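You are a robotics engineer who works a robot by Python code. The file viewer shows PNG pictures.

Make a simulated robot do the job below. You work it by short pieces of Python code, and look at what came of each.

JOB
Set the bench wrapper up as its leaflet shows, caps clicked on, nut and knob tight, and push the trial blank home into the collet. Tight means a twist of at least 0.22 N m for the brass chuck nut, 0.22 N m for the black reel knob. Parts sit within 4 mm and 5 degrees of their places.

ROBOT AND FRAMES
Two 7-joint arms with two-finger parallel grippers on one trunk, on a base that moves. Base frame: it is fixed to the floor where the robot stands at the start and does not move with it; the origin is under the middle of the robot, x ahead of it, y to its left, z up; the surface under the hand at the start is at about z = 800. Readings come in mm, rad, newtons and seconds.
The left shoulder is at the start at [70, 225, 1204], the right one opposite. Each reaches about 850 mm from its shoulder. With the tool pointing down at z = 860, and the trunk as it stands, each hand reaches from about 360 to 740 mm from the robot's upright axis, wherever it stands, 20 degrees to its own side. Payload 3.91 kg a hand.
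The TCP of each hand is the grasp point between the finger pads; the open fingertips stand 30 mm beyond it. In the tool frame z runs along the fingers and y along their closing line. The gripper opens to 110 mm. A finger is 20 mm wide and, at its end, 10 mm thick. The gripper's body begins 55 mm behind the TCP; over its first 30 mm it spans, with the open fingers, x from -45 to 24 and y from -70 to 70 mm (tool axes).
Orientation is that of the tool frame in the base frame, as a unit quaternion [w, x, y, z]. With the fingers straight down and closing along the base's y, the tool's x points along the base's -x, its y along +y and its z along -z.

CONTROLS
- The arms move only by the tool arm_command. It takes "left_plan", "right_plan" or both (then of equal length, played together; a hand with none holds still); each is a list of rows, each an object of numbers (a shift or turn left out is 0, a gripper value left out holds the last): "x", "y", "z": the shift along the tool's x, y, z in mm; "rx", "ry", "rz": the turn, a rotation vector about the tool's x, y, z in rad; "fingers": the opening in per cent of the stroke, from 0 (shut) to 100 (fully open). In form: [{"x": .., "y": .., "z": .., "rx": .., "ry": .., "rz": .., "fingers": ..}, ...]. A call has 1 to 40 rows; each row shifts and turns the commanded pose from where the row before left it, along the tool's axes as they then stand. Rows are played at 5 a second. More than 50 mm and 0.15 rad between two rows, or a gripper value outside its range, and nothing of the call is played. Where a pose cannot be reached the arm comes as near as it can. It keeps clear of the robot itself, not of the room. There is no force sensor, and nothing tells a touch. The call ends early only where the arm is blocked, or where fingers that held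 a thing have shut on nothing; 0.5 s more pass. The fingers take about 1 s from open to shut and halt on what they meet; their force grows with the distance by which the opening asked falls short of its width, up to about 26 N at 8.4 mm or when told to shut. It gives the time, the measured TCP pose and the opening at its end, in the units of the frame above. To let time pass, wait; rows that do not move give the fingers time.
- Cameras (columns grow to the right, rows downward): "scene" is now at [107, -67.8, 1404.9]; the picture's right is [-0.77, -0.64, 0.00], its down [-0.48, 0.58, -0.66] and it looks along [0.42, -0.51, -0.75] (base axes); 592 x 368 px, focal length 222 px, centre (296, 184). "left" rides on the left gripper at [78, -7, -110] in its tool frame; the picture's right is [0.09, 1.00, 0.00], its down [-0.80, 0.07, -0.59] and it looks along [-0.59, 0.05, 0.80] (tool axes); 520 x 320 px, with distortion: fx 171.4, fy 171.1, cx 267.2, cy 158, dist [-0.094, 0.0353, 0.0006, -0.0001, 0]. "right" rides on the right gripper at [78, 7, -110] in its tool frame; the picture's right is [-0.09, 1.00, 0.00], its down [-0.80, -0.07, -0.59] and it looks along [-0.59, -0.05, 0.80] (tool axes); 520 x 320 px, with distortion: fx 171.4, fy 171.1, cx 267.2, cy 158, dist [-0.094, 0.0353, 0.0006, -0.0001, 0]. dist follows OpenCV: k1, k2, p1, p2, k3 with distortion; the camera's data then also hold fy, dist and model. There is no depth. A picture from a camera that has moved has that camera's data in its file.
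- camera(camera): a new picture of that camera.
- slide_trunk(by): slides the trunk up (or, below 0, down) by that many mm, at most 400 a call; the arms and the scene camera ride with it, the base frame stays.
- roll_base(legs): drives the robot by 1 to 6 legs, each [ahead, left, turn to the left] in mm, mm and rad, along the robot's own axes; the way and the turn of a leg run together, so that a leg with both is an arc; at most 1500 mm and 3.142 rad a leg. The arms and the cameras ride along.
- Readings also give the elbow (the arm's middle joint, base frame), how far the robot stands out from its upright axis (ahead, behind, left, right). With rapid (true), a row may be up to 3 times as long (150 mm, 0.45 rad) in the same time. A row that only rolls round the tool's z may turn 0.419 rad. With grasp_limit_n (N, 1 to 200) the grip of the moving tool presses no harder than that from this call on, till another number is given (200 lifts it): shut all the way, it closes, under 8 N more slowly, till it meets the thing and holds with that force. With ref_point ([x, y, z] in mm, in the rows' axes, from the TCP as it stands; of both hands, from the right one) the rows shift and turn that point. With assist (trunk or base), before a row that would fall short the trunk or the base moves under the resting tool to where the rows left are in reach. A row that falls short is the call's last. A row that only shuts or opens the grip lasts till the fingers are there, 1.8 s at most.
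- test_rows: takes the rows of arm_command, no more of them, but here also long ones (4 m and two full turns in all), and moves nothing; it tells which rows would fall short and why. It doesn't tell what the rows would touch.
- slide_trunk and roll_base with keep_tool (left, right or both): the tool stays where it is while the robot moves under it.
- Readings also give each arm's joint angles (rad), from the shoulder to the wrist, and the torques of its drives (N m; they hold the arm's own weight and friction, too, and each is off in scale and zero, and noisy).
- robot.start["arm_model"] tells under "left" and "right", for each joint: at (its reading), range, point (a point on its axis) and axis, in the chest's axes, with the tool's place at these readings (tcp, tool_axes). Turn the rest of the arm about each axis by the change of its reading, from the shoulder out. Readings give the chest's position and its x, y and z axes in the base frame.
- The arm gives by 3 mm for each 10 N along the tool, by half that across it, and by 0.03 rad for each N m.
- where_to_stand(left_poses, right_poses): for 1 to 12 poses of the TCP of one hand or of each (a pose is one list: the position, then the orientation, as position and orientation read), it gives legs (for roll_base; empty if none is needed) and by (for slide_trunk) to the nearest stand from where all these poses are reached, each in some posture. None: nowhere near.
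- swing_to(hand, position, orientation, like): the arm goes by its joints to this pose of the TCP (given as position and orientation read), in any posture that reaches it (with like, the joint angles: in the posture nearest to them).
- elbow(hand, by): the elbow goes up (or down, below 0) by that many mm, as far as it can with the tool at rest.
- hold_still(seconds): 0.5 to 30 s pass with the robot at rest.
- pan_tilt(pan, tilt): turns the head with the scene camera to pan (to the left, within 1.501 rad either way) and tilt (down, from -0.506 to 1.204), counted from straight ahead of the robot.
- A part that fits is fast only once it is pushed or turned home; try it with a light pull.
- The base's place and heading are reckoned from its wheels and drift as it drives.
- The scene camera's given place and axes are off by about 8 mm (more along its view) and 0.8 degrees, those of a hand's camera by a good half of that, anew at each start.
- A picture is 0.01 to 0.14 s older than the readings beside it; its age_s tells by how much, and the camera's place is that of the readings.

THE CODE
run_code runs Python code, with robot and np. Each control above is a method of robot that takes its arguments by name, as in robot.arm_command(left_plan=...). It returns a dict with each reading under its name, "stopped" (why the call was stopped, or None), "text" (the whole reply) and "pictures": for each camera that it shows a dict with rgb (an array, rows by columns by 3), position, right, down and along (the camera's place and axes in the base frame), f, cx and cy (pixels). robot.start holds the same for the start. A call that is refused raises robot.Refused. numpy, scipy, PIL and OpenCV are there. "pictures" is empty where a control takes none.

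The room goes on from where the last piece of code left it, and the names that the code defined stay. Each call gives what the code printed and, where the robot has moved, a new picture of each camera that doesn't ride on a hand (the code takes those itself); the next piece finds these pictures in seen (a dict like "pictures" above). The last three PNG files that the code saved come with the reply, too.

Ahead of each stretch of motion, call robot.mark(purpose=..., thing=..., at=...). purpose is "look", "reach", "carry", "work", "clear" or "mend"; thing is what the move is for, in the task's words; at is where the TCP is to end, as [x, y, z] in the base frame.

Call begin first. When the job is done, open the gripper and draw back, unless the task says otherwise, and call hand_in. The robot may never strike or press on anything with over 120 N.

Request:
begin()

```text
The code runs in /workdir/runs/start0.
time_s: 0.0
left_position: [307.0, -27.8, 1179.4]
left_orientation: [-0.001, 0.0, 1.0, 0.0]
left_opening: 109.8
left_joint angles: [2.929, 0.171, -2.044, 2.023, -0.614, 1.094, -2.615]
left_joint torques: [7.07, 4.65, 2.48, -8.13, 0.04, -0.01, 0.13]
left_elbow: [142.1, 256.4, 1493.8]
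right_position: [272.6, -420.9, 1191.7]
right_orientation: [-0.001, -0.001, 1.0, 0.0]
right_opening: 109.8
right_joint angles: [0.496, 2.531, -0.178, 2.133, -1.461, 0.946, 1.843]
right_joint torques: [2.32, 7.21, 4.6, -5.88, -0.03, 0.03, -0.07]
right_elbow: [-29.4, -398.8, 1429.2]
trunk travel left (down, up): [-699.0, 241.0]
robot x, y, heading: [1.3, 1.5, -0.001]
stands out: [357.0, 265.0, 329.0, 490.0]
chest position: [3.1, -1.9, 1204.2]
chest axes: [[1.0, 0.0, -0.0019], [0.0, 1.0, 0.0016], [0.0019, -0.0016, 1.0]]
head pan, tilt: [-0.878, 0.848]
at 0 s; pictures: scene
```

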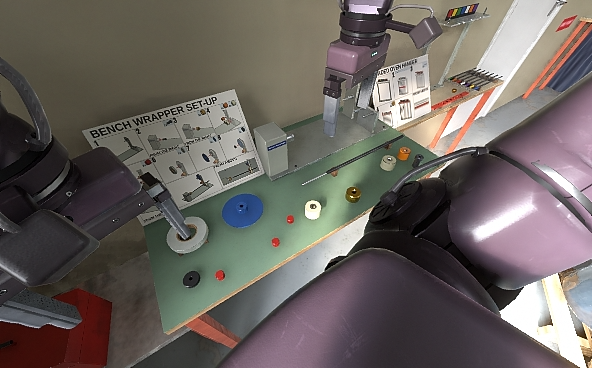

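```python
from PIL import Image
import cv2
print(robot.start.keys())
print(robot.start['arm_model'])
def save(p,name,s=3,crop=None):
    im=p['rgb'] if isinstance(p,dict) else p
    if crop: im=im[crop[1]:crop[3],crop[0]:crop[2]]
    Image.fromarray(im).resize((int(im.shape[1]*s),int(im.shape[0]*s)),Image.LANCZOS).save(name)
P={}
for c in ['scene','left','right']:
    r=robot.camera(camera=c)
    P[c]=r['pictures'][c]
    print({k:v for k,v in P[c].items() if k!='rgb'})
    save(P[c],c+'.png',3)
print(r.keys())
```

```text
dict_keys(['stopped', 'text', 'time_s', 'left_position', 'left_orientation', 'left_opening', 'left_joint angles', 'left_joint torques', 'left_elbow', 'right_position', 'right_orientation', 'right_opening', 'right_joint angles', 'right_joint torques', 'right_elbow', 'trunk travel left (down, up)', 'robot x, y, heading', 'stands out', 'chest position', 'chest axes', 'head pan, tilt', 'pictures', 'arm_model'])
{'left': {'at': [2.92831, 0.17069, -2.04361, 2.02284, -0.61401, 1.0938, -2.6145], 'range': [[-1.15192, 2.96706], [-0.40143, 2.56563], [-2.56563, 2.56563], [0.03491, 2.51327], [-1.46608, 1.46608], [-2.00713, 2.00713], [-3.00197, 3.00197]], 'point': [[67.7, 156.9, 0.1], [67.7, 226.9, 0.0], [86.3, 242.4, 86.6], [139.3, 260.8, 290.0], [243.7, 10.0, 201.6], [301.4, -23.6, 167.4], [301.6, -23.7, 112.4]], 'axis': [[0.0, -1.0, 0.0016], [-0.9777, 0.0003, 0.2098], [-0.2068, -0.1713, -0.9633], [0.8542, 0.4484, -0.2631], [-0.3944, 0.229, -0.8899], [0.503, 0.8643, -0.0004], [-0.0028, 0.0021, 1.0]], 'slides': [False, False, False, False, False, False, False], 'tcp': [301.9, -24.0, -22.6], 'tool_axes': [[-1.0, -0.0001, -0.0028], [-0.0001, 1.0, -0.0021], [0.0028, -0.0021, -1.0]]}, 'right': {'at': [0.4955, 2.53073, -0.17733, 2.13314, -1.46171, 0.94597, 1.84307], 'range':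 [[-1.15192, 2.96706], [-0.40143, 2.56563], [-2.56563, 2.56563], [0.03491, 2.51327], [-1.46608, 1.46608], [-2.00713, 2.00713], [-3.00197, 3.00197]], 'point': [[67.7, -153.1, 0.6], [67.7, -223.1, 0.7], [32.5, -274.6, 65.6], [-31.3, -397.7, 224.5], [251.5, -356.6, 223.1], [268.0, -415.3, 179.4], [268.1, -415.4, 124.4]], 'axis': [[0.0, -1.0, 0.0016], [-0.8788, -0.0008, -0.4771], [-0.3908, -0.5725, 0.7208], [-0.1144, 0.8072, 0.579], [0.1564, -0.561, 0.8129], [0.9627, 0.2704, 0.0014], [0.0023, -0.0027, -1.0]], 'slides': [False, False, False, False, False, False, False], 'tcp': [268.4, -415.8, -10.6], 'tool_axes': [[-1.0, -0.0015, -0.0022], [-0.0015, 1.0, -0.0027], [0.0023, -0.0027, -1.0]]}}
{'position': array([ 107. ,  -67.8, 1404.9]), 'right': array([-7.698e-01, -6.383e-01,  4.000e-04]), 'down': array([-0.4802,  0.5786, -0.6592]), 'along': array([ 0.4205, -0.5077, -0.7519]), 'f': 222.5, 'cx': 296.0, 'cy': 184.0, 'age_s': 0.042}
{'position': array([ 228.4,  -34.3, 1289.9]), 'right': array([-0.0882,  0.9961,  0.0018]), 'down': array([0.8008, 0.0699, 0.5948]), 'along': array([ 0.5924,  0.054 , -0.8039]), 'f': 171.4, 'cx': 267.2, 'cy': 158.0, 'fy': 171.1, 'dist': array([-0.094 ,  0.0353,  0.0006, -0.0001,  0.    ]), 'model': 'radial', 'age_s': 0.023}
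{'position': array([ 196. , -410.7, 1301.6]), 'right': array([ 0.0865,  0.9962, -0.0014]), 'down': array([ 0.8019, -0.0688,  0.5934]), 'along': array([ 0.5911, -0.0525, -0.805 ]), 'f': 171.4, 'cx': 267.2, 'cy': 158.0, 'fy': 171.1, 'dist': array([-0.094 ,  0.0353,  0.0006, -0.0001,  0.    ]), 'model': 'radial', 'age_s': 0.024}
dict_keys(['stopped', 'text', 'taken', 'pictures'])
at 0 s; pictures: scene.png, left.png, right.png
```

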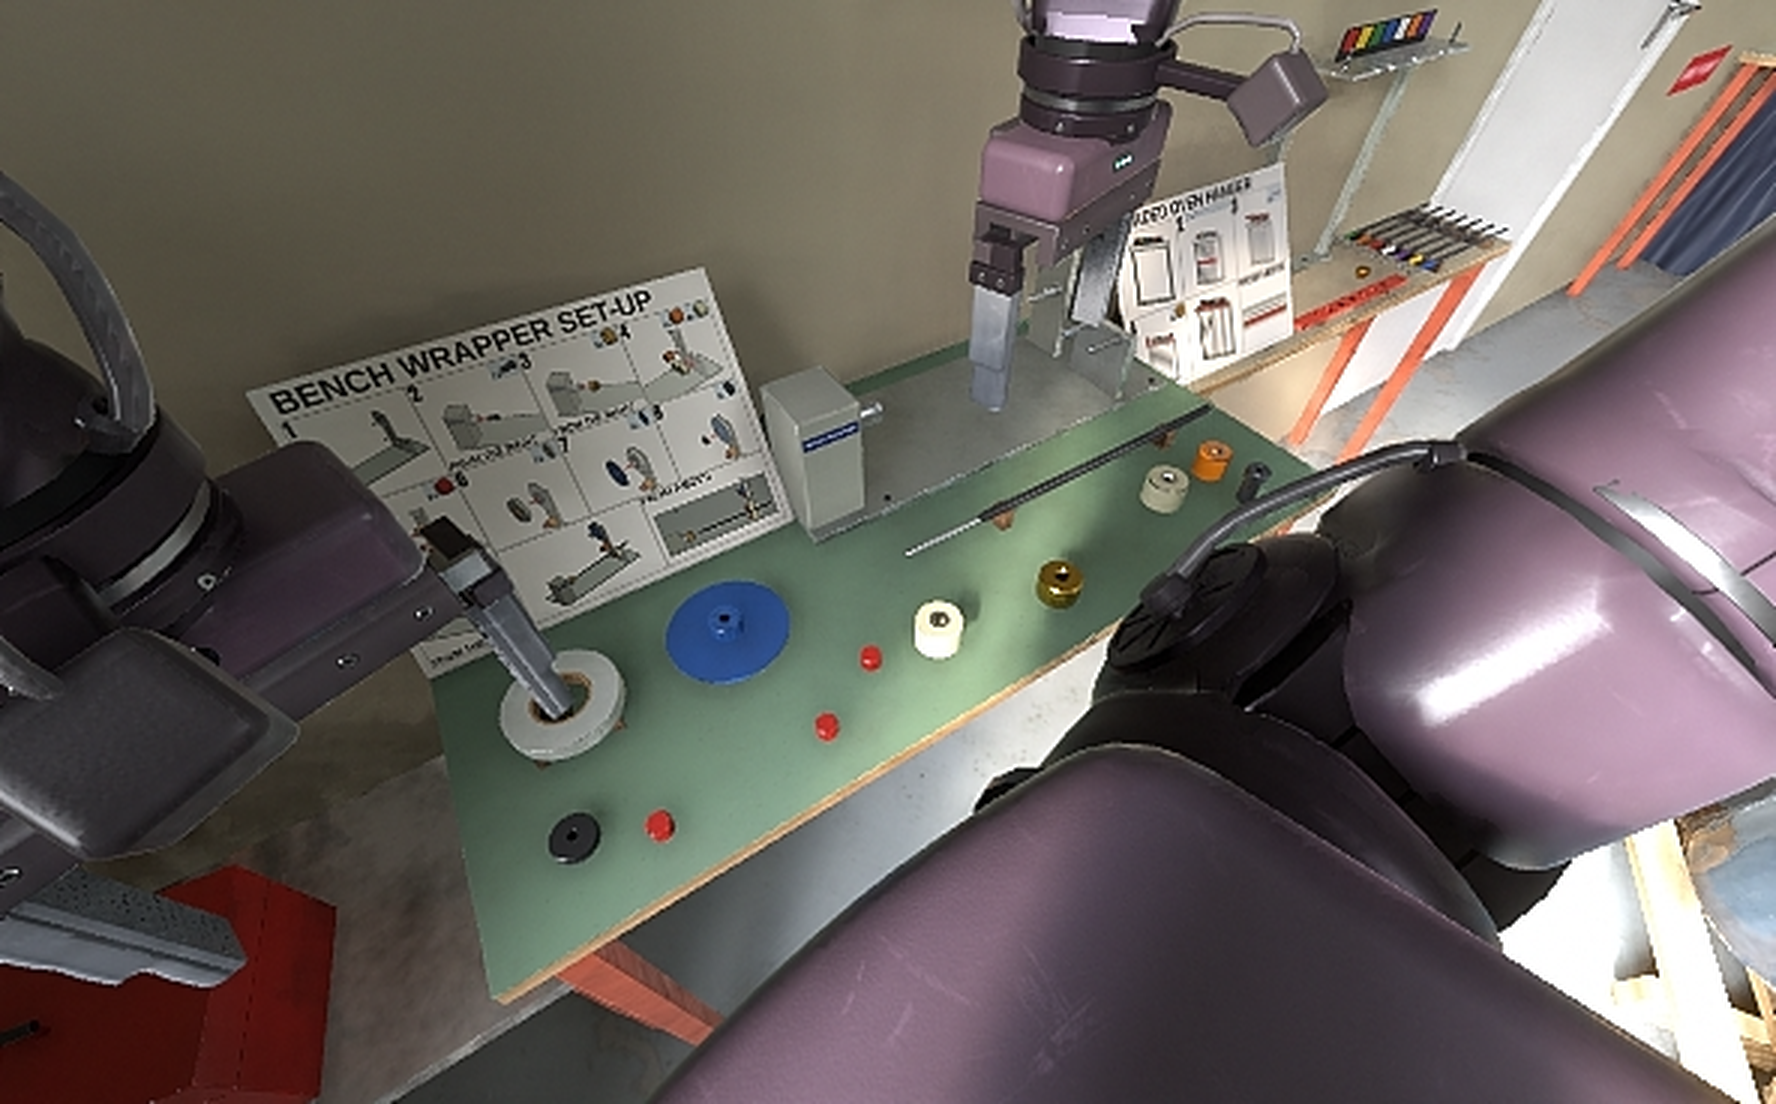

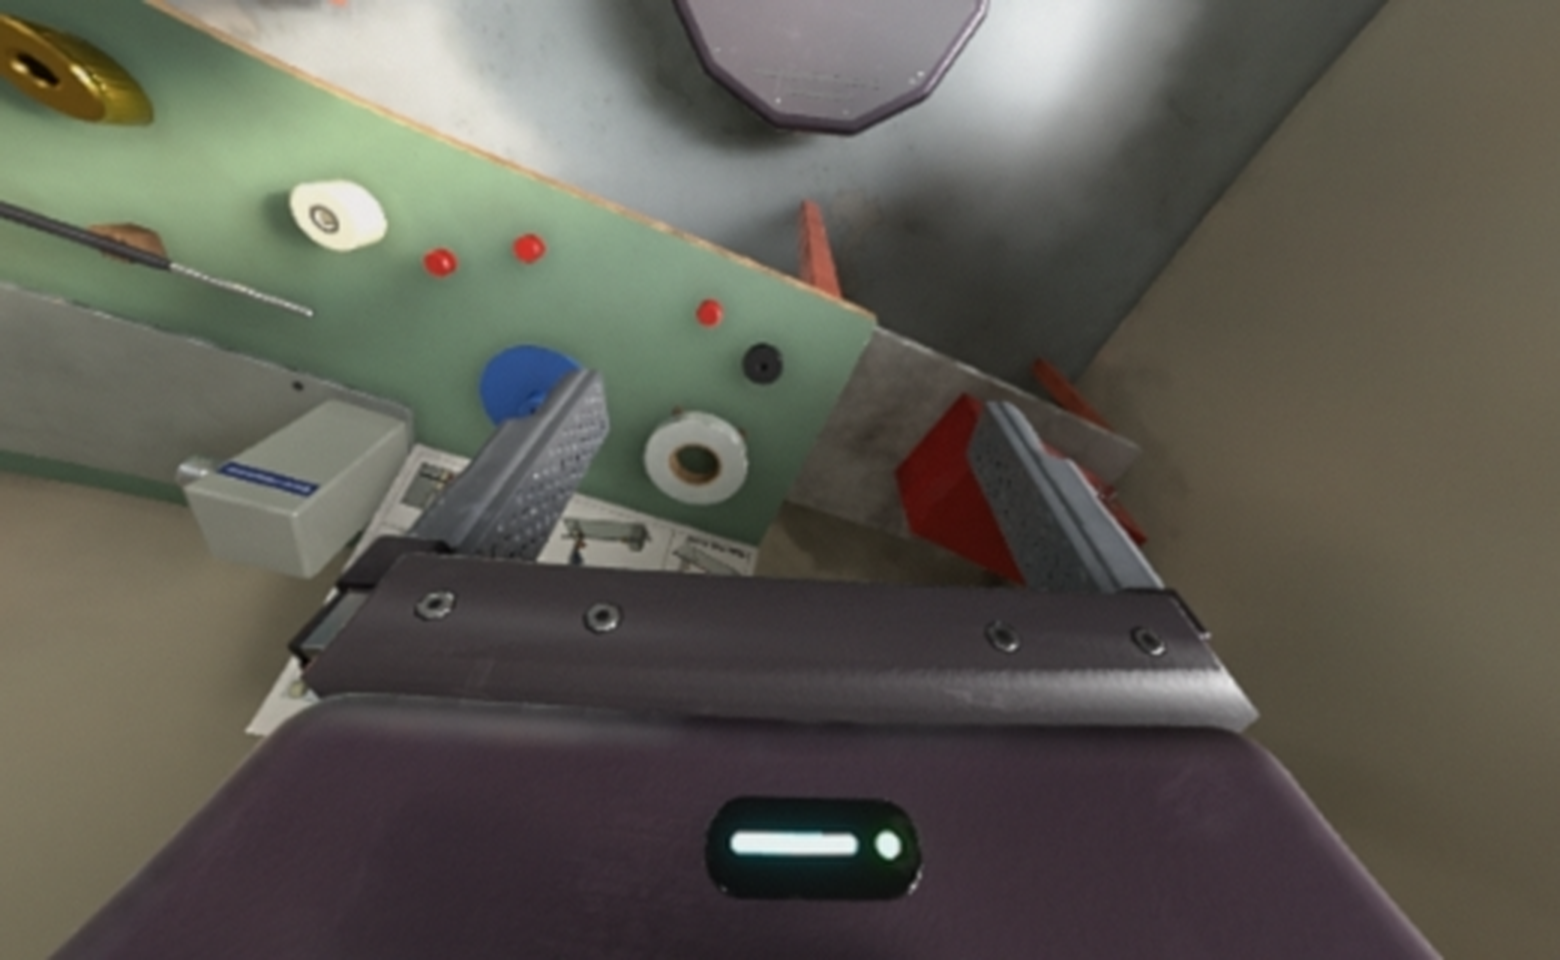

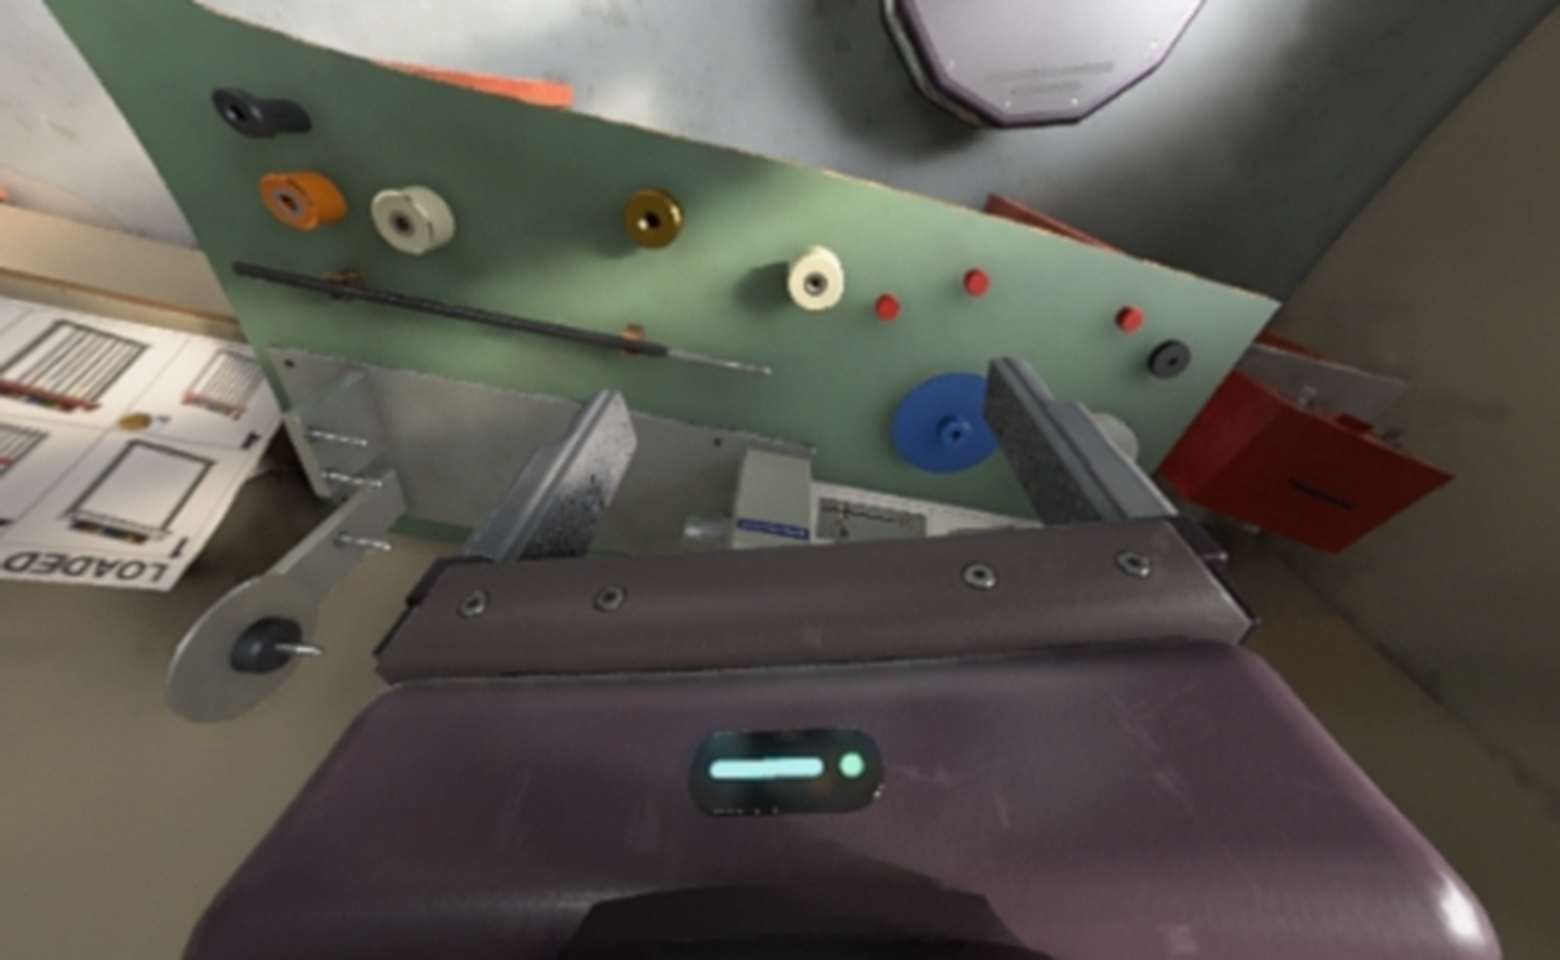

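```python
def grab(c,n=6):
    ims=[]
    for i in range(n):
        p=robot.camera(camera=c)['pictures'][c]; ims.append(p['rgb'].astype(float))
    p=dict(p); p['rgb']=np.clip(np.mean(ims,0),0,255).astype(np.uint8); p['std']=np.std(ims,0).mean()
    return p
S0=grab('scene'); print(S0['std'])
save(S0,'a.png',8,(75,80,275,235))
save(S0,'b.png',8,(240,70,440,230))
```

```text
0.6788472864115451
at 0 s; pictures: a.png, b.png
```

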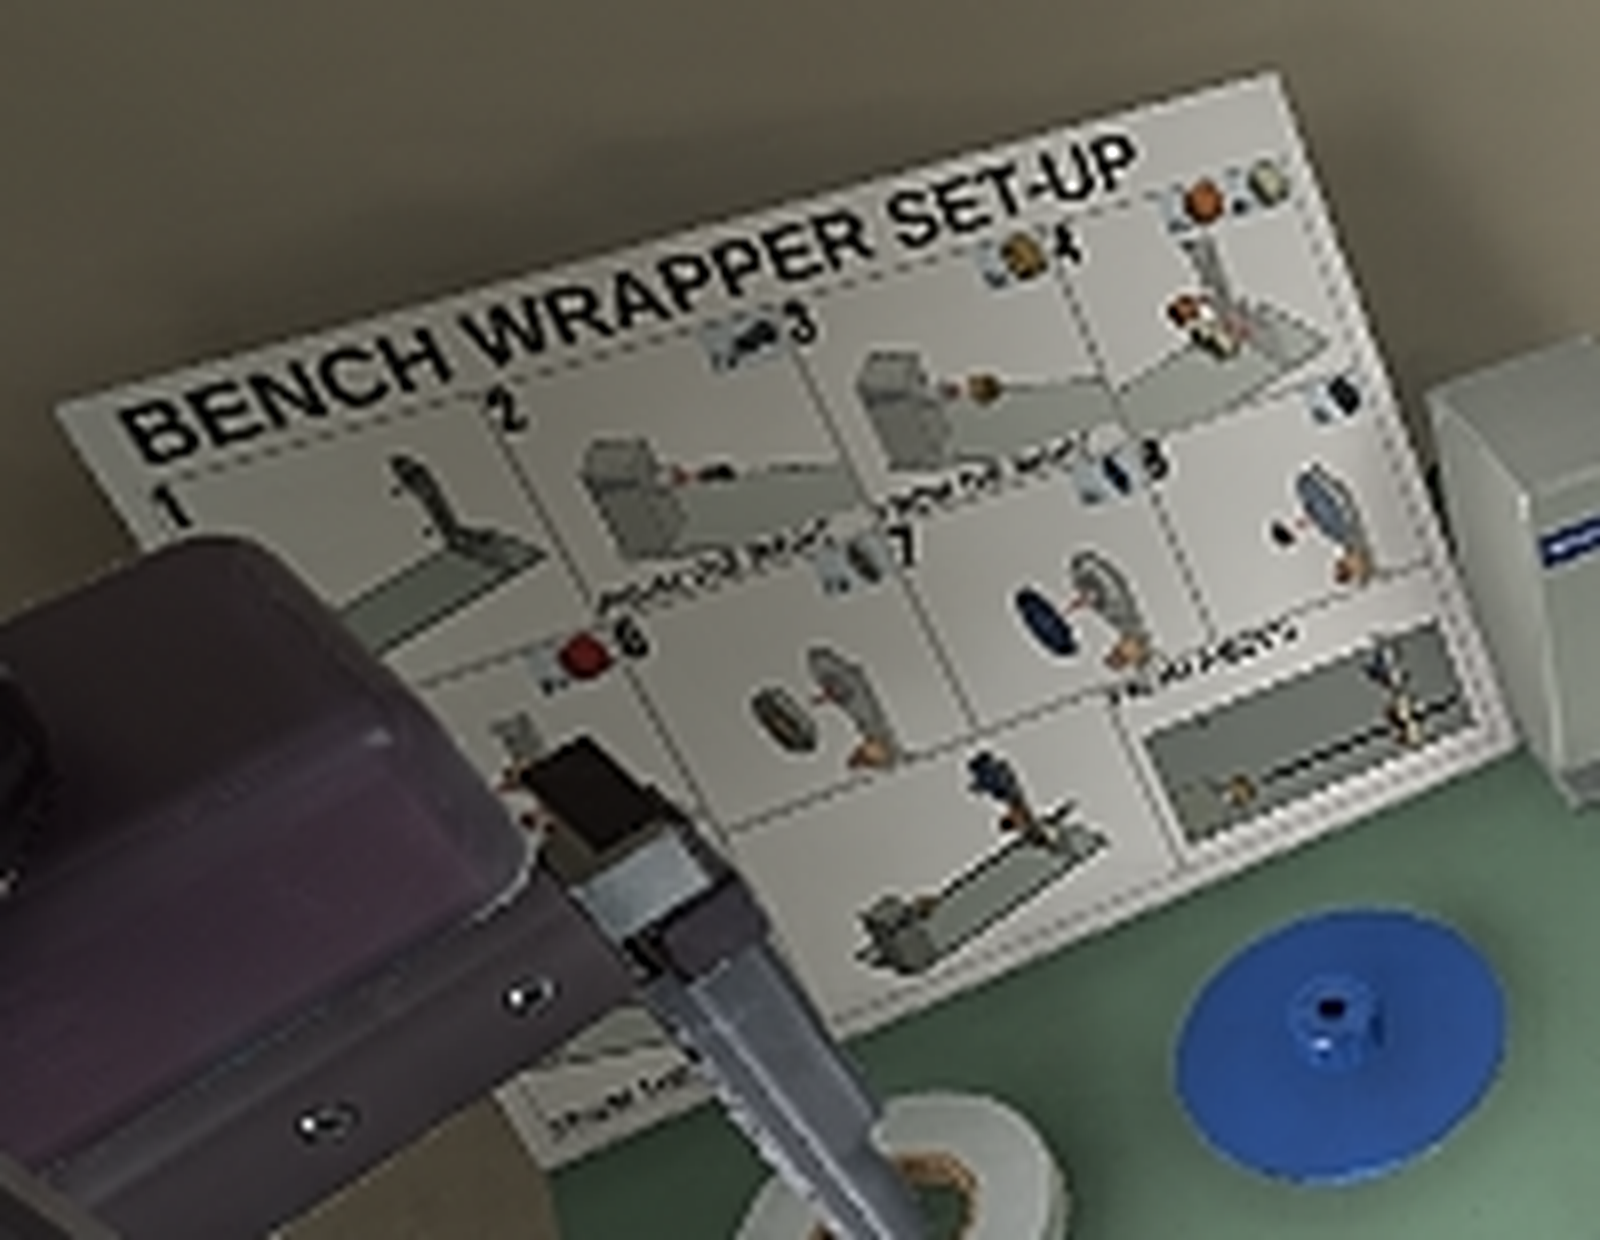

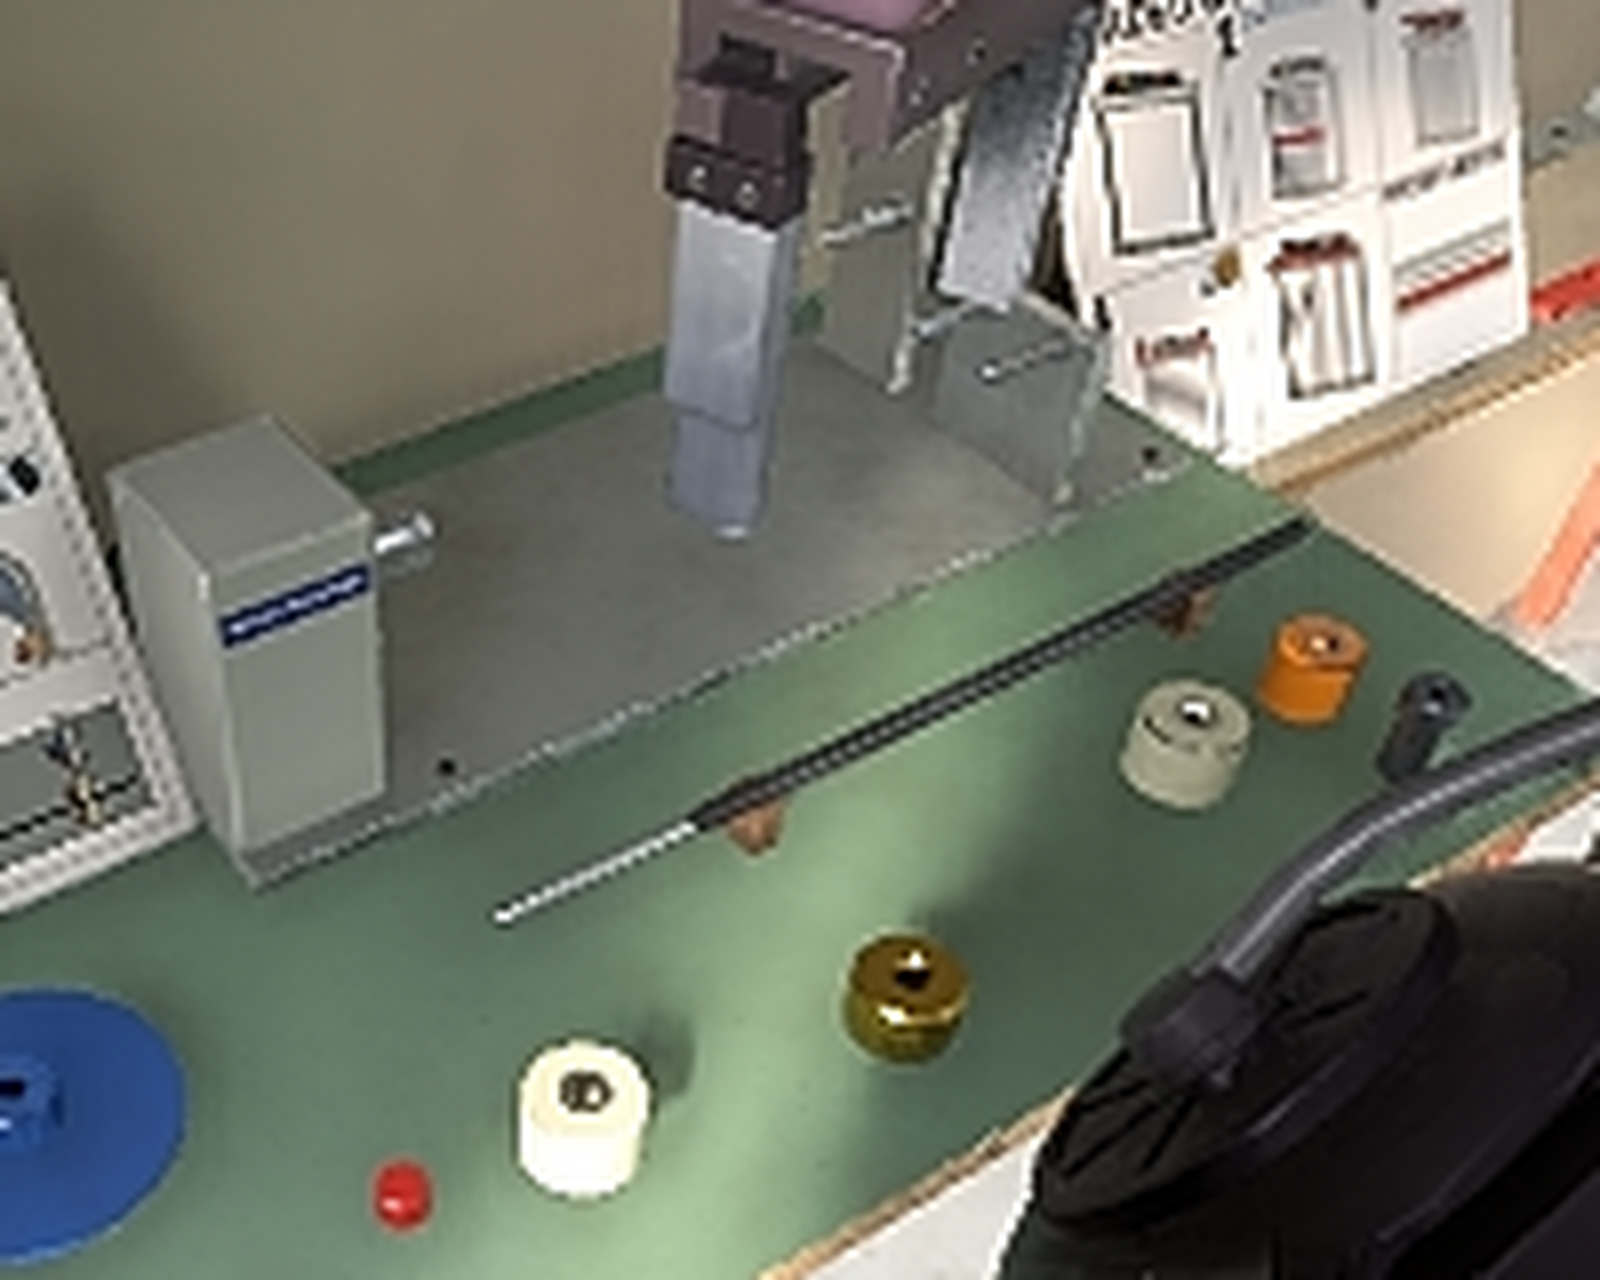

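```python
from scipy.spatial.transform import Rotation as Rot, Slerp
np.set_printoptions(precision=3,suppress=True,linewidth=150)
def Kd(p):
    K=np.array([[p['f'],0,p['cx']],[0,p.get('fy',p['f']),p['cy']],[0,0,1.]]); return K,np.array(p.get('dist',np.zeros(5)),float)
def ray(p,u,v):
    K,d=Kd(p)
    x=cv2.undistortPointsIter(np.array([[[u,v]]],float),K,d,None,None,(3,100,1e-9))[0,0]
    r=x[0]*p['right']+x[1]*p['down']+p['along']; return np.array(p['position'],float),r/np.linalg.norm(r)
def onz(p,u,v,z):
    o,r=ray(p,u,v); return o+r*(z-o[2])/r[2]
def proj(p,X):
    X=np.atleast_2d(X).astype(float); K,d=Kd(p)
    R=np.array([p['right'],p['down'],p['along']]); Y=(X-p['position'])@R.T
    return cv2.projectPoints(Y,np.zeros(3),np.zeros(3),K,d)[0][:,0]
def tri(obs):
    A=np.zeros((3,3));b=np.zeros(3);rs=[]
    for p,u,v in obs:
        o,r=ray(p,u,v);M=np.eye(3)-np.outer(r,r);A+=M;b+=M@o;rs.append((o,M))
    X=np.linalg.solve(A,b); return X,[round(float(np.linalg.norm(M@(X-o))),1) for o,M in rs]
L0=grab('left');R0=grab('right')
def t3(u,v,s=3): return ((u+.5)/s-.5,(v+.5)/s-.5)
pts={'corner':[(S0,497,997),(L0,876,318),(R0,1280,302)],
'knob':[(S0,573,834),(L0,763,366),(R0,1172,361)],
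'cap1':[(S0,659,822),(L0,709,314),(R0,1131,320)],
'cap2':[(S0,826,722),(L0,527,249),(R0,977,282)],
'cap3':[(S0,871,653),(L0,437,263),(R0,888,307)],
'white1':[(S0,939,620),(L0,323,218),(R0,815,283)],
'nut':[(S0,1061,576),(L0,35,68),(R0,651,220)],
'white2':[(S0,1168,477),(R0,402,223)],
'orange':[(S0,1216,451),(R0,289,202)],
'collet':[(S0,1259,469),(R0,234,111)],
'flange':[(S0,724,618),(R0,956,434)],
'rodtip':[(S0,907,554),(L0,311,313),(R0,770,371)],
'rodend':[(S0,1211,407),(R0,235,268)],
'hole1':[(S0,887,497),(L0,297,385),(R0,717,441)],
'hole2':[(S0,1151,380),(R0,289,363)],
'pin1':[(S0,1090,349),(R0,366,443)],
'pin2':[(S0,1064,335),(R0,381,484)],
'pin3':[(S0,1030,299),(R0,389,547)],
'spindle':[(S0,881,410),(L0,180,470),(R0,686,531)],
}
for k,o in pts.items():
    print(k,*tri([(p,*t3(u,v)) for p,u,v in o]))
```

```text
corner [387.269  55.705 805.282] [3.8, 5.3, 2.3]
knob [436.702 -49.777 825.271] [3.7, 6.0, 3.5]
cap1 [ 391.562 -102.617  819.498] [3.6, 5.5, 3.1]
cap2 [ 343.445 -261.925  822.918] [3.4, 4.7, 2.8]
cap3 [ 359.301 -345.001  827.167] [2.8, 4.2, 2.3]
white1 [ 323.757 -410.955  849.208] [4.9, 4.9, 1.0]
nut [ 258.69  -541.942  846.363] [4.1, 3.6, 0.6]
white2 [ 233.816 -747.437  856.75 ] [2.7, 2.7]
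orange [ 209.327 -834.347  854.062] [4.0, 4.0]
collet [ 154.029 -821.116  863.507] [3.7, 3.7]
flange [ 498.957 -272.359  835.739] [1.1, 1.1]
rodtip [ 404.602 -459.915  848.841] [4.4, 5.3, 2.0]
rodend [ 251.287 -914.702  856.87 ] [5.7, 5.7]
hole1 [ 490.88  -529.608  830.868] [4.0, 5.2, 2.7]
hole2 [ 344.067 -942.702  845.117] [3.1, 3.1]
pin1 [ 397.959 -825.564  929.569] [1.1, 1.1]
pin2 [ 447.248 -846.381  922.442] [2.1, 2.1]
pin3 [ 513.921 -863.984  942.811] [0.4, 0.4]
spindle [ 517.989 -549.285  941.981] [6.7, 7.0, 1.7]
at 0 s; pictures: none, as the robot has not moved
```

```python
for k,o in {'br':[(S0,795,519),(L0,417,444),(R0,812,483)],'bl':[(S0,431,678),(L0,757,548)],'tr':[(S0,703,267),(L0,248,731)],
 'hs_tfl':[(S0,798,426),(L0,294,514)],'hs_tfr':[(S0,860,403),(L0,185,487)],'hs_tbl':[(S0,760,386),(L0,309,577)],'plate_fl':[(S0,816,543),(L0,410,408),(R0,816,448)]}.items():
    print(k,*tri([(p,*t3(u,v)) for p,u,v in o]))
for p,l in [(S0,[(497,997),(800,810),(1120,622),(431,680),(1170,382),(1315,468),(850,385),(960,345)]),(R0,[(1280,302),(800,168),(400,72),(200,5),(45,0),(270,350)]),(L0,[(876,318),(500,168),(150,0),(757,548)])]:
    print([onz(p,*t3(u,v),800).round().tolist() for u,v in l])
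AM=robot.start['arm_model']
def fk(hand,q,full=False):
    m=AM[hand]; T=np.eye(4); pts=[];axs=[]
    for i in range(7):
        a=np.array(m['axis'][i]);a=a/np.linalg.norm(a);p=np.array(m['point'][i])
        pts.append(T[:3,:3]@p+T[:3,3]);axs.append(T[:3,:3]@a)
        th=q[i]-m['at'][i];Kx=np.array([[0,-a[2],a[1]],[a[2],0,-a[0]],[-a[1],a[0],0]])
        R=np.eye(3)+np.sin(th)*Kx+(1-np.cos(th))*Kx@Kx
        Ti=np.eye(4);Ti[:3,:3]=R;Ti[:3,3]=p-R@p;T=T@Ti
    pos=T[:3,:3]@np.array(m['tcp'])+T[:3,3];R=T[:3,:3]@np.array(m['tool_axes']).T
    return (pos,R,np.array(pts),np.array(axs)) if full else (pos,R)
for h in ['left','right']:
    print(fk(h,np.zeros(7),True))
print(robot.start['text'])
print([m for m in dir(robot) if not m.startswith('_')])
import time
```

```text
br [ 557.473 -431.425  827.226] [4.8, 5.2, 0.7]
bl [568.916 -46.654 940.51 ] [4.6, 4.6]
tr [ 671.865 -453.91  1092.269] [2.7, 2.7]
hs_tfl [ 517.347 -418.823  992.856] [3.3, 3.3]
hs_tfr [ 495.457 -486.881  992.586] [3.5, 3.5]
hs_tbl [ 582.12  -430.745 1003.784] [2.7, 2.7]
plate_fl [ 512.232 -422.943  824.479] [5.7, 6.4, 1.7]
[[388.0, 60.0, 800.0], [310.0, -188.0, 800.0], [184.0, -561.0, 800.0], [698.0, -40.0, 800.0], [335.0, -1027.0, 800.0], [98.0, -964.0, 800.0], [712.0, -704.0, 800.0], [647.0, -905.0, 800.0]]
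[[387.0, 60.0, 800.0], [237.0, -417.0, 800.0], [137.0, -729.0, 800.0], [97.0, -848.0, 800.0], [99.0, -944.0, 800.0], [346.0, -1005.0, 800.0]]
[[393.0, 53.0, 800.0], [287.0, -287.0, 800.0], [212.0, -498.0, 800.0], [715.0, -51.0, 800.0]]
(array([  69.2  ,  225.517, -849.988]), array([[-1.   ,  0.   ,  0.002],
       [ 0.   ,  1.   , -0.002],
       [-0.002, -0.002, -1.   ]]), array([[  67.7  ,  156.9  ,    0.1  ],
       [  67.703,  226.9  ,   -0.024],
       [  67.862,  226.845,  -89.944],
       [  88.295,  226.479, -299.948],
       [  68.864,  226.019, -584.969],
       [  68.982,  225.894, -659.988],
       [  69.045,  225.764, -714.988]]), array([[ 0.   , -1.   ,  0.002],
       [ 1.   , -0.   ,  0.002],
       [-0.002,  0.002,  1.   ],
       [-0.   , -1.   ,  0.002],
       [ 1.   ,  0.   ,  0.002],
       [-0.   , -1.   ,  0.002],
       [-0.002,  0.002,  1.   ]]))
(array([  69.282, -224.446, -849.345]), array([[-1.   ,  0.   ,  0.002],
       [ 0.   ,  1.   , -0.002],
       [-0.002, -0.002, -1.   ]]), array([[  67.7  , -153.1  ,    0.6  ],
       [  67.694, -223.1  ,    0.701],
       [  67.852, -223.279,  -89.317],
       [  88.214, -223.547, -299.218],
       [  68.728, -224.013, -584.327],
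       [  68.885, -224.089, -659.344],
       [  69.042, -224.174, -714.344]]), array([[ 0.   , -1.   ,  0.002],
       [-1.   , -0.   , -0.002],
       [ 0.002, -0.002, -1.   ],
       [ 0.   , -1.   ,  0.002],
       [-1.   ,  0.   , -0.002],
       [-0.   , -1.   ,  0.002],
       [ 0.002, -0.002, -1.   ]]))
time_s: 0.0
left_position: [307.0, -27.8, 1179.4]
left_orientation: [-0.001, 0.0, 1.0, 0.0]
left_opening: 109.8
left_joint angles: [2.929, 0.171, -2.044, 2.023, -0.614, 1.094, -2.615]
left_joint torques: [7.07, 4.65, 2.48, -8.13, 0.04, -0.01, 0.13]
left_elbow: [142.1, 256.4, 1493.8]
right_position: [272.6, -420.9, 1191.7]
right_orientation: [-0.001, -0.001, 1.0, 0.0]
right_opening: 109.8
right_joint angles: [0.496, 2.531, -0.178, 2.133, -1.461, 0.946, 1.843]
right_joint torques: [2.32, 7.21, 4.6, -5.88, -0.03, 0.03, -0.07]
right_elbow: [-29.4, -398.8, 1429.2]
trunk travel left (down, up): [-699.0, 241.0]
robot x, y, heading: [1.3, 1.5, -0.001]
stands out: [357.0, 265.0, 329.0, 490.0]
chest position: [3.1, -1.9, 1204.2]
chest axes: [[1.0, 0.0, -0.0019], [0.0, 1.0, 0.0016], [0.0019, -0.0016, 1.0]]
head pan, tilt: [-0.878, 0.848]
['Refused', 'start']
at 0 s; pictures: none, as the robot has not moved
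```

```python
TH=-0.309
def Rz(a): return Rot.from_rotvec([0,0,a]).as_matrix()
def Ry(a): return Rot.from_rotvec([0,a,0]).as_matrix()
def Rx(a): return Rot.from_rotvec([a,0,0]).as_matrix()
RB=Rz(TH)
def B2W(p): return RB@np.array(p,float)
def W2B(p): return np.array(p,float)@RB
def q2R(q): return Rot.from_quat([q[1],q[2],q[3],q[0]]).as_matrix()
def R2q(R): q=Rot.from_matrix(R).as_quat(); return [float(q[3]),float(q[0]),float(q[1]),float(q[2])]
def frame(z,x):
    z=np.array(z,float);z/=np.linalg.norm(z);x=np.array(x,float);x-=z*(x@z);x/=np.linalg.norm(x);return np.array([x,np.cross(z,x),z]).T
ST=dict(robot.start); LOG=[]
def upd(r):
    for k,v in r.items():
        if k not in('pictures',): ST[k]=v
    LOG.append({k:v for k,v in r.items() if k!='pictures'})
    if r.get('stopped'): print('STOPPED:',r['stopped'])
    return r
def pose(h): return np.array(ST[h+'_position'],float),q2R(ST[h+'_orientation'])
def poseB(h): p,R=pose(h); return W2B(p),RB.T@R
CMD={h:poseB(h) for h in ['left','right']}   # commanded poses, bench axes
def ang(A,B_): return np.linalg.norm(Rot.from_matrix(A.T@B_).as_rotvec())
def path(start,wps,blend=2.0,n=None):
    # wps: (p,R[,mm per row[,rad per row]])
    ps=[np.array(start[0],float)];Rs=[start[1]];ss=[0.]
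    for w in wps:
        v=w[2] if len(w)>2 and w[2] else 44; om=w[3] if len(w)>3 else 0.135
        p=np.array(w[0],float);R=w[1] if w[1] is not None else Rs[-1]
        ss.append(ss[-1]+max(np.linalg.norm(p-ps[-1])/v,ang(Rs[-1],R)/om,1e-3));ps.append(p);Rs.append(R)
    ps=np.array(ps);ss=np.array(ss);sl=Slerp(ss,Rot.from_matrix(Rs))
    T=ss[-1]+blend; n=n or max(1,int(np.ceil(T-1e-6))); out=[]
    for t in np.arange(1,n+1)*T/n:
        s=np.clip(t-np.linspace(0,blend,21),0,ss[-1])
        out.append((np.array([np.interp(s,ss,ps[:,k]).mean() for k in range(3)]),sl(s).mean().as_matrix()))
    return out
def torows(start,pl,fing=None):
    rows=[];p,R=start
    for i,(p2,R2) in enumerate(pl):
        d=R.T@(p2-p);rv=Rot.from_matrix(R.T@R2).as_rotvec()
        row={k:round(float(x),5) for k,x in zip(['x','y','z','rx','ry','rz'],list(d)+list(rv))}
        if fing is not None:
            if isinstance(fing,dict):
                if i in fing: row['fingers']=float(np.clip(fing[i]/1.1,0,100))
            elif i==0: row['fingers']=float(np.clip(fing/1.1,0,100))
        rows.append(row);p,R=p2,R2
    return rows
def show(h):
    p,R=poseB(h);c=CMD[h]
    print(h,'t',ST['time_s'],'B',p.round(1),'err',(p-c[0]).round(1),'rot err',Rot.from_matrix(R@c[1].T).as_rotvec().round(3),'open',ST[h+'_opening'],'\n  q',ST[h+'_joint angles'],'tau',ST[h+'_joint torques'],'chest',ST['chest position'])
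def test(h,wps,blend=2.0):
    pl=path(CMD[h],wps,blend); r=robot.test_rows(**{h+'_plan':torows(CMD[h],pl)}); print(len(pl),r['text']); return r
def play(h,pl,fing=None,quiet=False,**kw):
    rows=torows(CMD[h],pl,fing)
    for i in range(0,len(rows),40):
        r=upd(robot.arm_command(**{h+'_plan':rows[i:i+40]},**kw))
        if r['stopped']:
            print(r['text']); CMD[h]=poseB(h); break
        CMD[h]=pl[min(i+39,len(pl)-1)]
    if not quiet: show(h)
    return r
def go(h,wps,fing=None,blend=2.0,**kw): return play(h,path(CMD[h],wps,blend),fing,**kw)
def mark(purpose,thing,pB): robot.mark(purpose=purpose,thing=thing,at=[float(x) for x in B2W(pB).round(1)])
def pitchR(deg): # tool z forward (+X) pitched down by deg, camera beneath
    a=np.radians(deg); return frame([np.cos(a),0,-np.sin(a)],[-np.sin(a),0,-np.cos(a)])
print(CMD)
test('left',[([610,-30,1040],pitchR(38))])
test('left',[([640,-30,1000],pitchR(42))])
```

```text
{'left': (array([ 300.914,   66.877, 1179.4  ]), array([[-0.953, -0.304, -0.002],
       [-0.304,  0.953, -0.001],
       [ 0.002,  0.   , -1.   ]])), 'right': (array([ 387.687, -318.066, 1191.7  ]), array([[-0.952, -0.306, -0.002],
       [-0.306,  0.952, -0.001],
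       [ 0.002,  0.   , -1.   ]]))}
11 left hand would fall short: row 8, 9, 10, 11 (row 8: the arm would meet the robot's body; short by 29.0 mm and 0.07 rad; another posture of the arm reaches the last pose; with assist the robot looks for a place from which the rows are in reach)
11 left hand would fall short: row 7, 8, 9, 10, 11 (row 7: the arm would meet the robot's body; short by 18.0 mm and 0.035 rad; another posture of the arm reaches the last pose; with assist the robot looks for a place from which the rows are in reach)
at 0 s; pictures: scene
```

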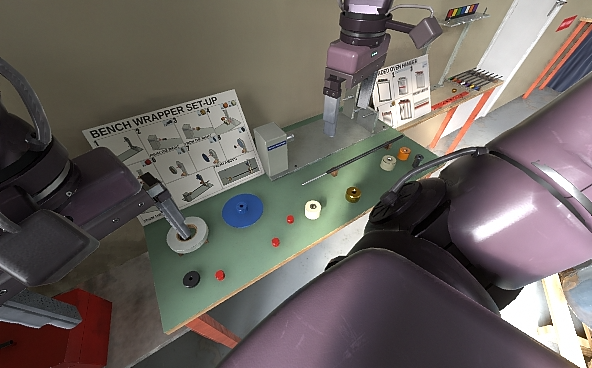

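```python
def onB(p,u,v,k,val):
    o,r=ray(p,u,v);o=W2B(o);r=W2B(r);return o+r*(val-o[k])/r[k]
for n,uv,z in [('hole2',(289,363),810),('hole1',(717,441),810),('steady fl',(362,372),810),('steady bl',(385,470),810),('post b',(406,512),810),('plate fr',(268,347),810),('plate fl',(816,448),810)]:
    print(n,onB(R0,*t3(*uv),2,z))
for n,uv,z in [('hole2',(1151,380),810),('hole1',(887,497),810),('steady fl',(1117,399),810),('steady bl',(1070,367),810),('post f',(1055,357),810),('post b',(1027,338),810),('tape',(562,700),835)]:
    print(n,onB(S0,*t3(*uv),2,z))
for n,uv,y in [('reel tip',(320,652),-670),('reel disc',(240,645),-730),('pin1 root',(310,434),-730),('pin2 root',(325,476),-730),('pin3 root',(335,540),-730)]:
    print(n,onB(R0,*t3(*uv),1,y))
LIM=np.array(AM['left']['range'])
# compact kinematics from the zero pose
Z0={h:fk(h,np.zeros(7),True) for h in ['left','right']}
KX={h:[np.array([[0,-a[2],a[1]],[a[2],0,-a[0]],[-a[1],a[0],0]]) for a in Z0[h][3]] for h in Z0}
KX2={h:[k@k for k in KX[h]] for h in Z0}
I3=np.eye(3)
def fk2(h,q):
    p0,R0_,pt,ax=Z0[h];R=I3;t=np.zeros(3);pts=np.empty((7,3));axs=np.empty((7,3));s=np.sin(q);c=1-np.cos(q)
    for i in range(7):
        pts[i]=R@pt[i]+t;axs[i]=R@ax[i];R=R@(I3+s[i]*KX[h][i]+c[i]*KX2[h][i]);t=pts[i]-R@pt[i]
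    return R@p0+t,R@R0_,pts,axs
def logR(R): return cv2.Rodrigues(R)[0][:,0]
MID=LIM.mean(1);HALF=(LIM[:,1]-LIM[:,0])/2
def ik(h,p,R,q0,it=60,ns=0.0):
    q=np.array(q0,float)
    for k in range(it):
        pp,RR,pts,axs=fk2(h,q);e=np.r_[(p-pp)/300,logR(R@RR.T)]
        if np.abs(e).max()<1e-3 and (ns==0 or k>it*0.7): return q,True
        J=np.r_[np.cross(axs,pp-pts).T/300,axs.T];Ji=J.T@np.linalg.inv(J@J.T+1e-3*np.eye(6))
        dq=Ji@e
        if ns and k<=it*0.7: dq+=(np.eye(7)-Ji@J)@(-ns*((q-MID)/HALF)**5)
        m=np.abs(dq).max(); q=np.clip(q+dq*min(1,0.4/max(m,1e-9)),LIM[:,0],LIM[:,1])
    return q,False
def margin(q): return np.minimum(q-LIM[:,0],LIM[:,1]-q)
def chestB(): return W2B(ST['chest position']),RB.T@np.array(ST['chest axes']).T
def sols(h,pB,R,chest=None,n=60,seed=0,ns=0):
    c,C=chest or chestB();rng=np.random.default_rng(seed);out=[]
    for i in range(n):
        q,ok=ik(h,C.T@(np.array(pB)-c),C.T@R,rng.uniform(LIM[:,0],LIM[:,1]),ns=ns)
        if ok and all(np.abs(q-o[0]).max()>0.15 for o in out):
            pts=fk2(h,q)[2]@C.T+c;out.append((q,pts))
    return sorted(out,key=lambda o:o[1][3][2])
for q,pts in sols('left',[630,-30,1010],pitchR(40)): print(q.round(2),margin(q).min().round(2),pts[3].round(),pts[4].round())
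```

```text
hole2 [ 640.773 -827.548  810.   ]
hole1 [ 639.89  -357.828  810.   ]
steady fl [ 635.064 -750.552  810.   ]
steady bl [ 772.244 -759.785  810.   ]
post b [ 840.236 -749.684  810.   ]
plate fr [ 625.552 -842.507  810.   ]
plate fl [ 624.363 -245.942  810.   ]
hole2 [ 642.278 -842.476  810.   ]
hole1 [ 643.269 -362.761  810.   ]
steady fl [ 635.36  -763.094  810.   ]
steady bl [ 735.418 -761.968  810.   ]
post f [ 769.276 -761.169  810.   ]
post b [ 836.573 -760.268  810.   ]
tape [554.229  60.694 835.   ]
reel tip [ 783.586 -670.    1047.035]
reel disc [ 780.947 -730.    1050.676]
pin1 root [ 645.419 -730.     914.387]
pin2 root [ 693.785 -730.     916.957]
pin3 root [ 765.54  -730.     934.919]
[ 0.75 -0.38 -0.95  1.22  0.52 -1.24  0.22] 0.02 [ 222.  174. 1013.] [ 421.  -15. 1095.]
[ 0.82 -0.3  -0.99  1.25  0.22 -1.28  0.56] 0.1 [ 233.  201. 1020.] [ 429.    8. 1099.]
[ 0.96 -0.22 -1.03  1.24 -0.33 -1.27  1.17] 0.18 [ 255.  230. 1047.] [ 449.   36. 1125.]
[ 1.37 -0.21 -1.35  1.11 -0.96 -0.94  2.11] 0.19 [ 295.  245. 1150.] [ 470.   22. 1184.]
[ 1.48 -0.22 -1.49  1.1  -0.99 -0.81  2.28] 0.18 [ 299.  241. 1181.] [ 467.   11. 1193.]
[ 1.71 -0.28 -1.79  1.11 -0.97 -0.53  2.58] 0.12 [ 297.  224. 1240.] [ 456.  -10. 1199.]
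[ 1.87 -0.35 -1.99  1.13 -0.9  -0.35  2.79] 0.05 [ 289.  203. 1278.] [ 446.  -21. 1196.]
at 0 s; pictures: none, as the robot has not moved
```

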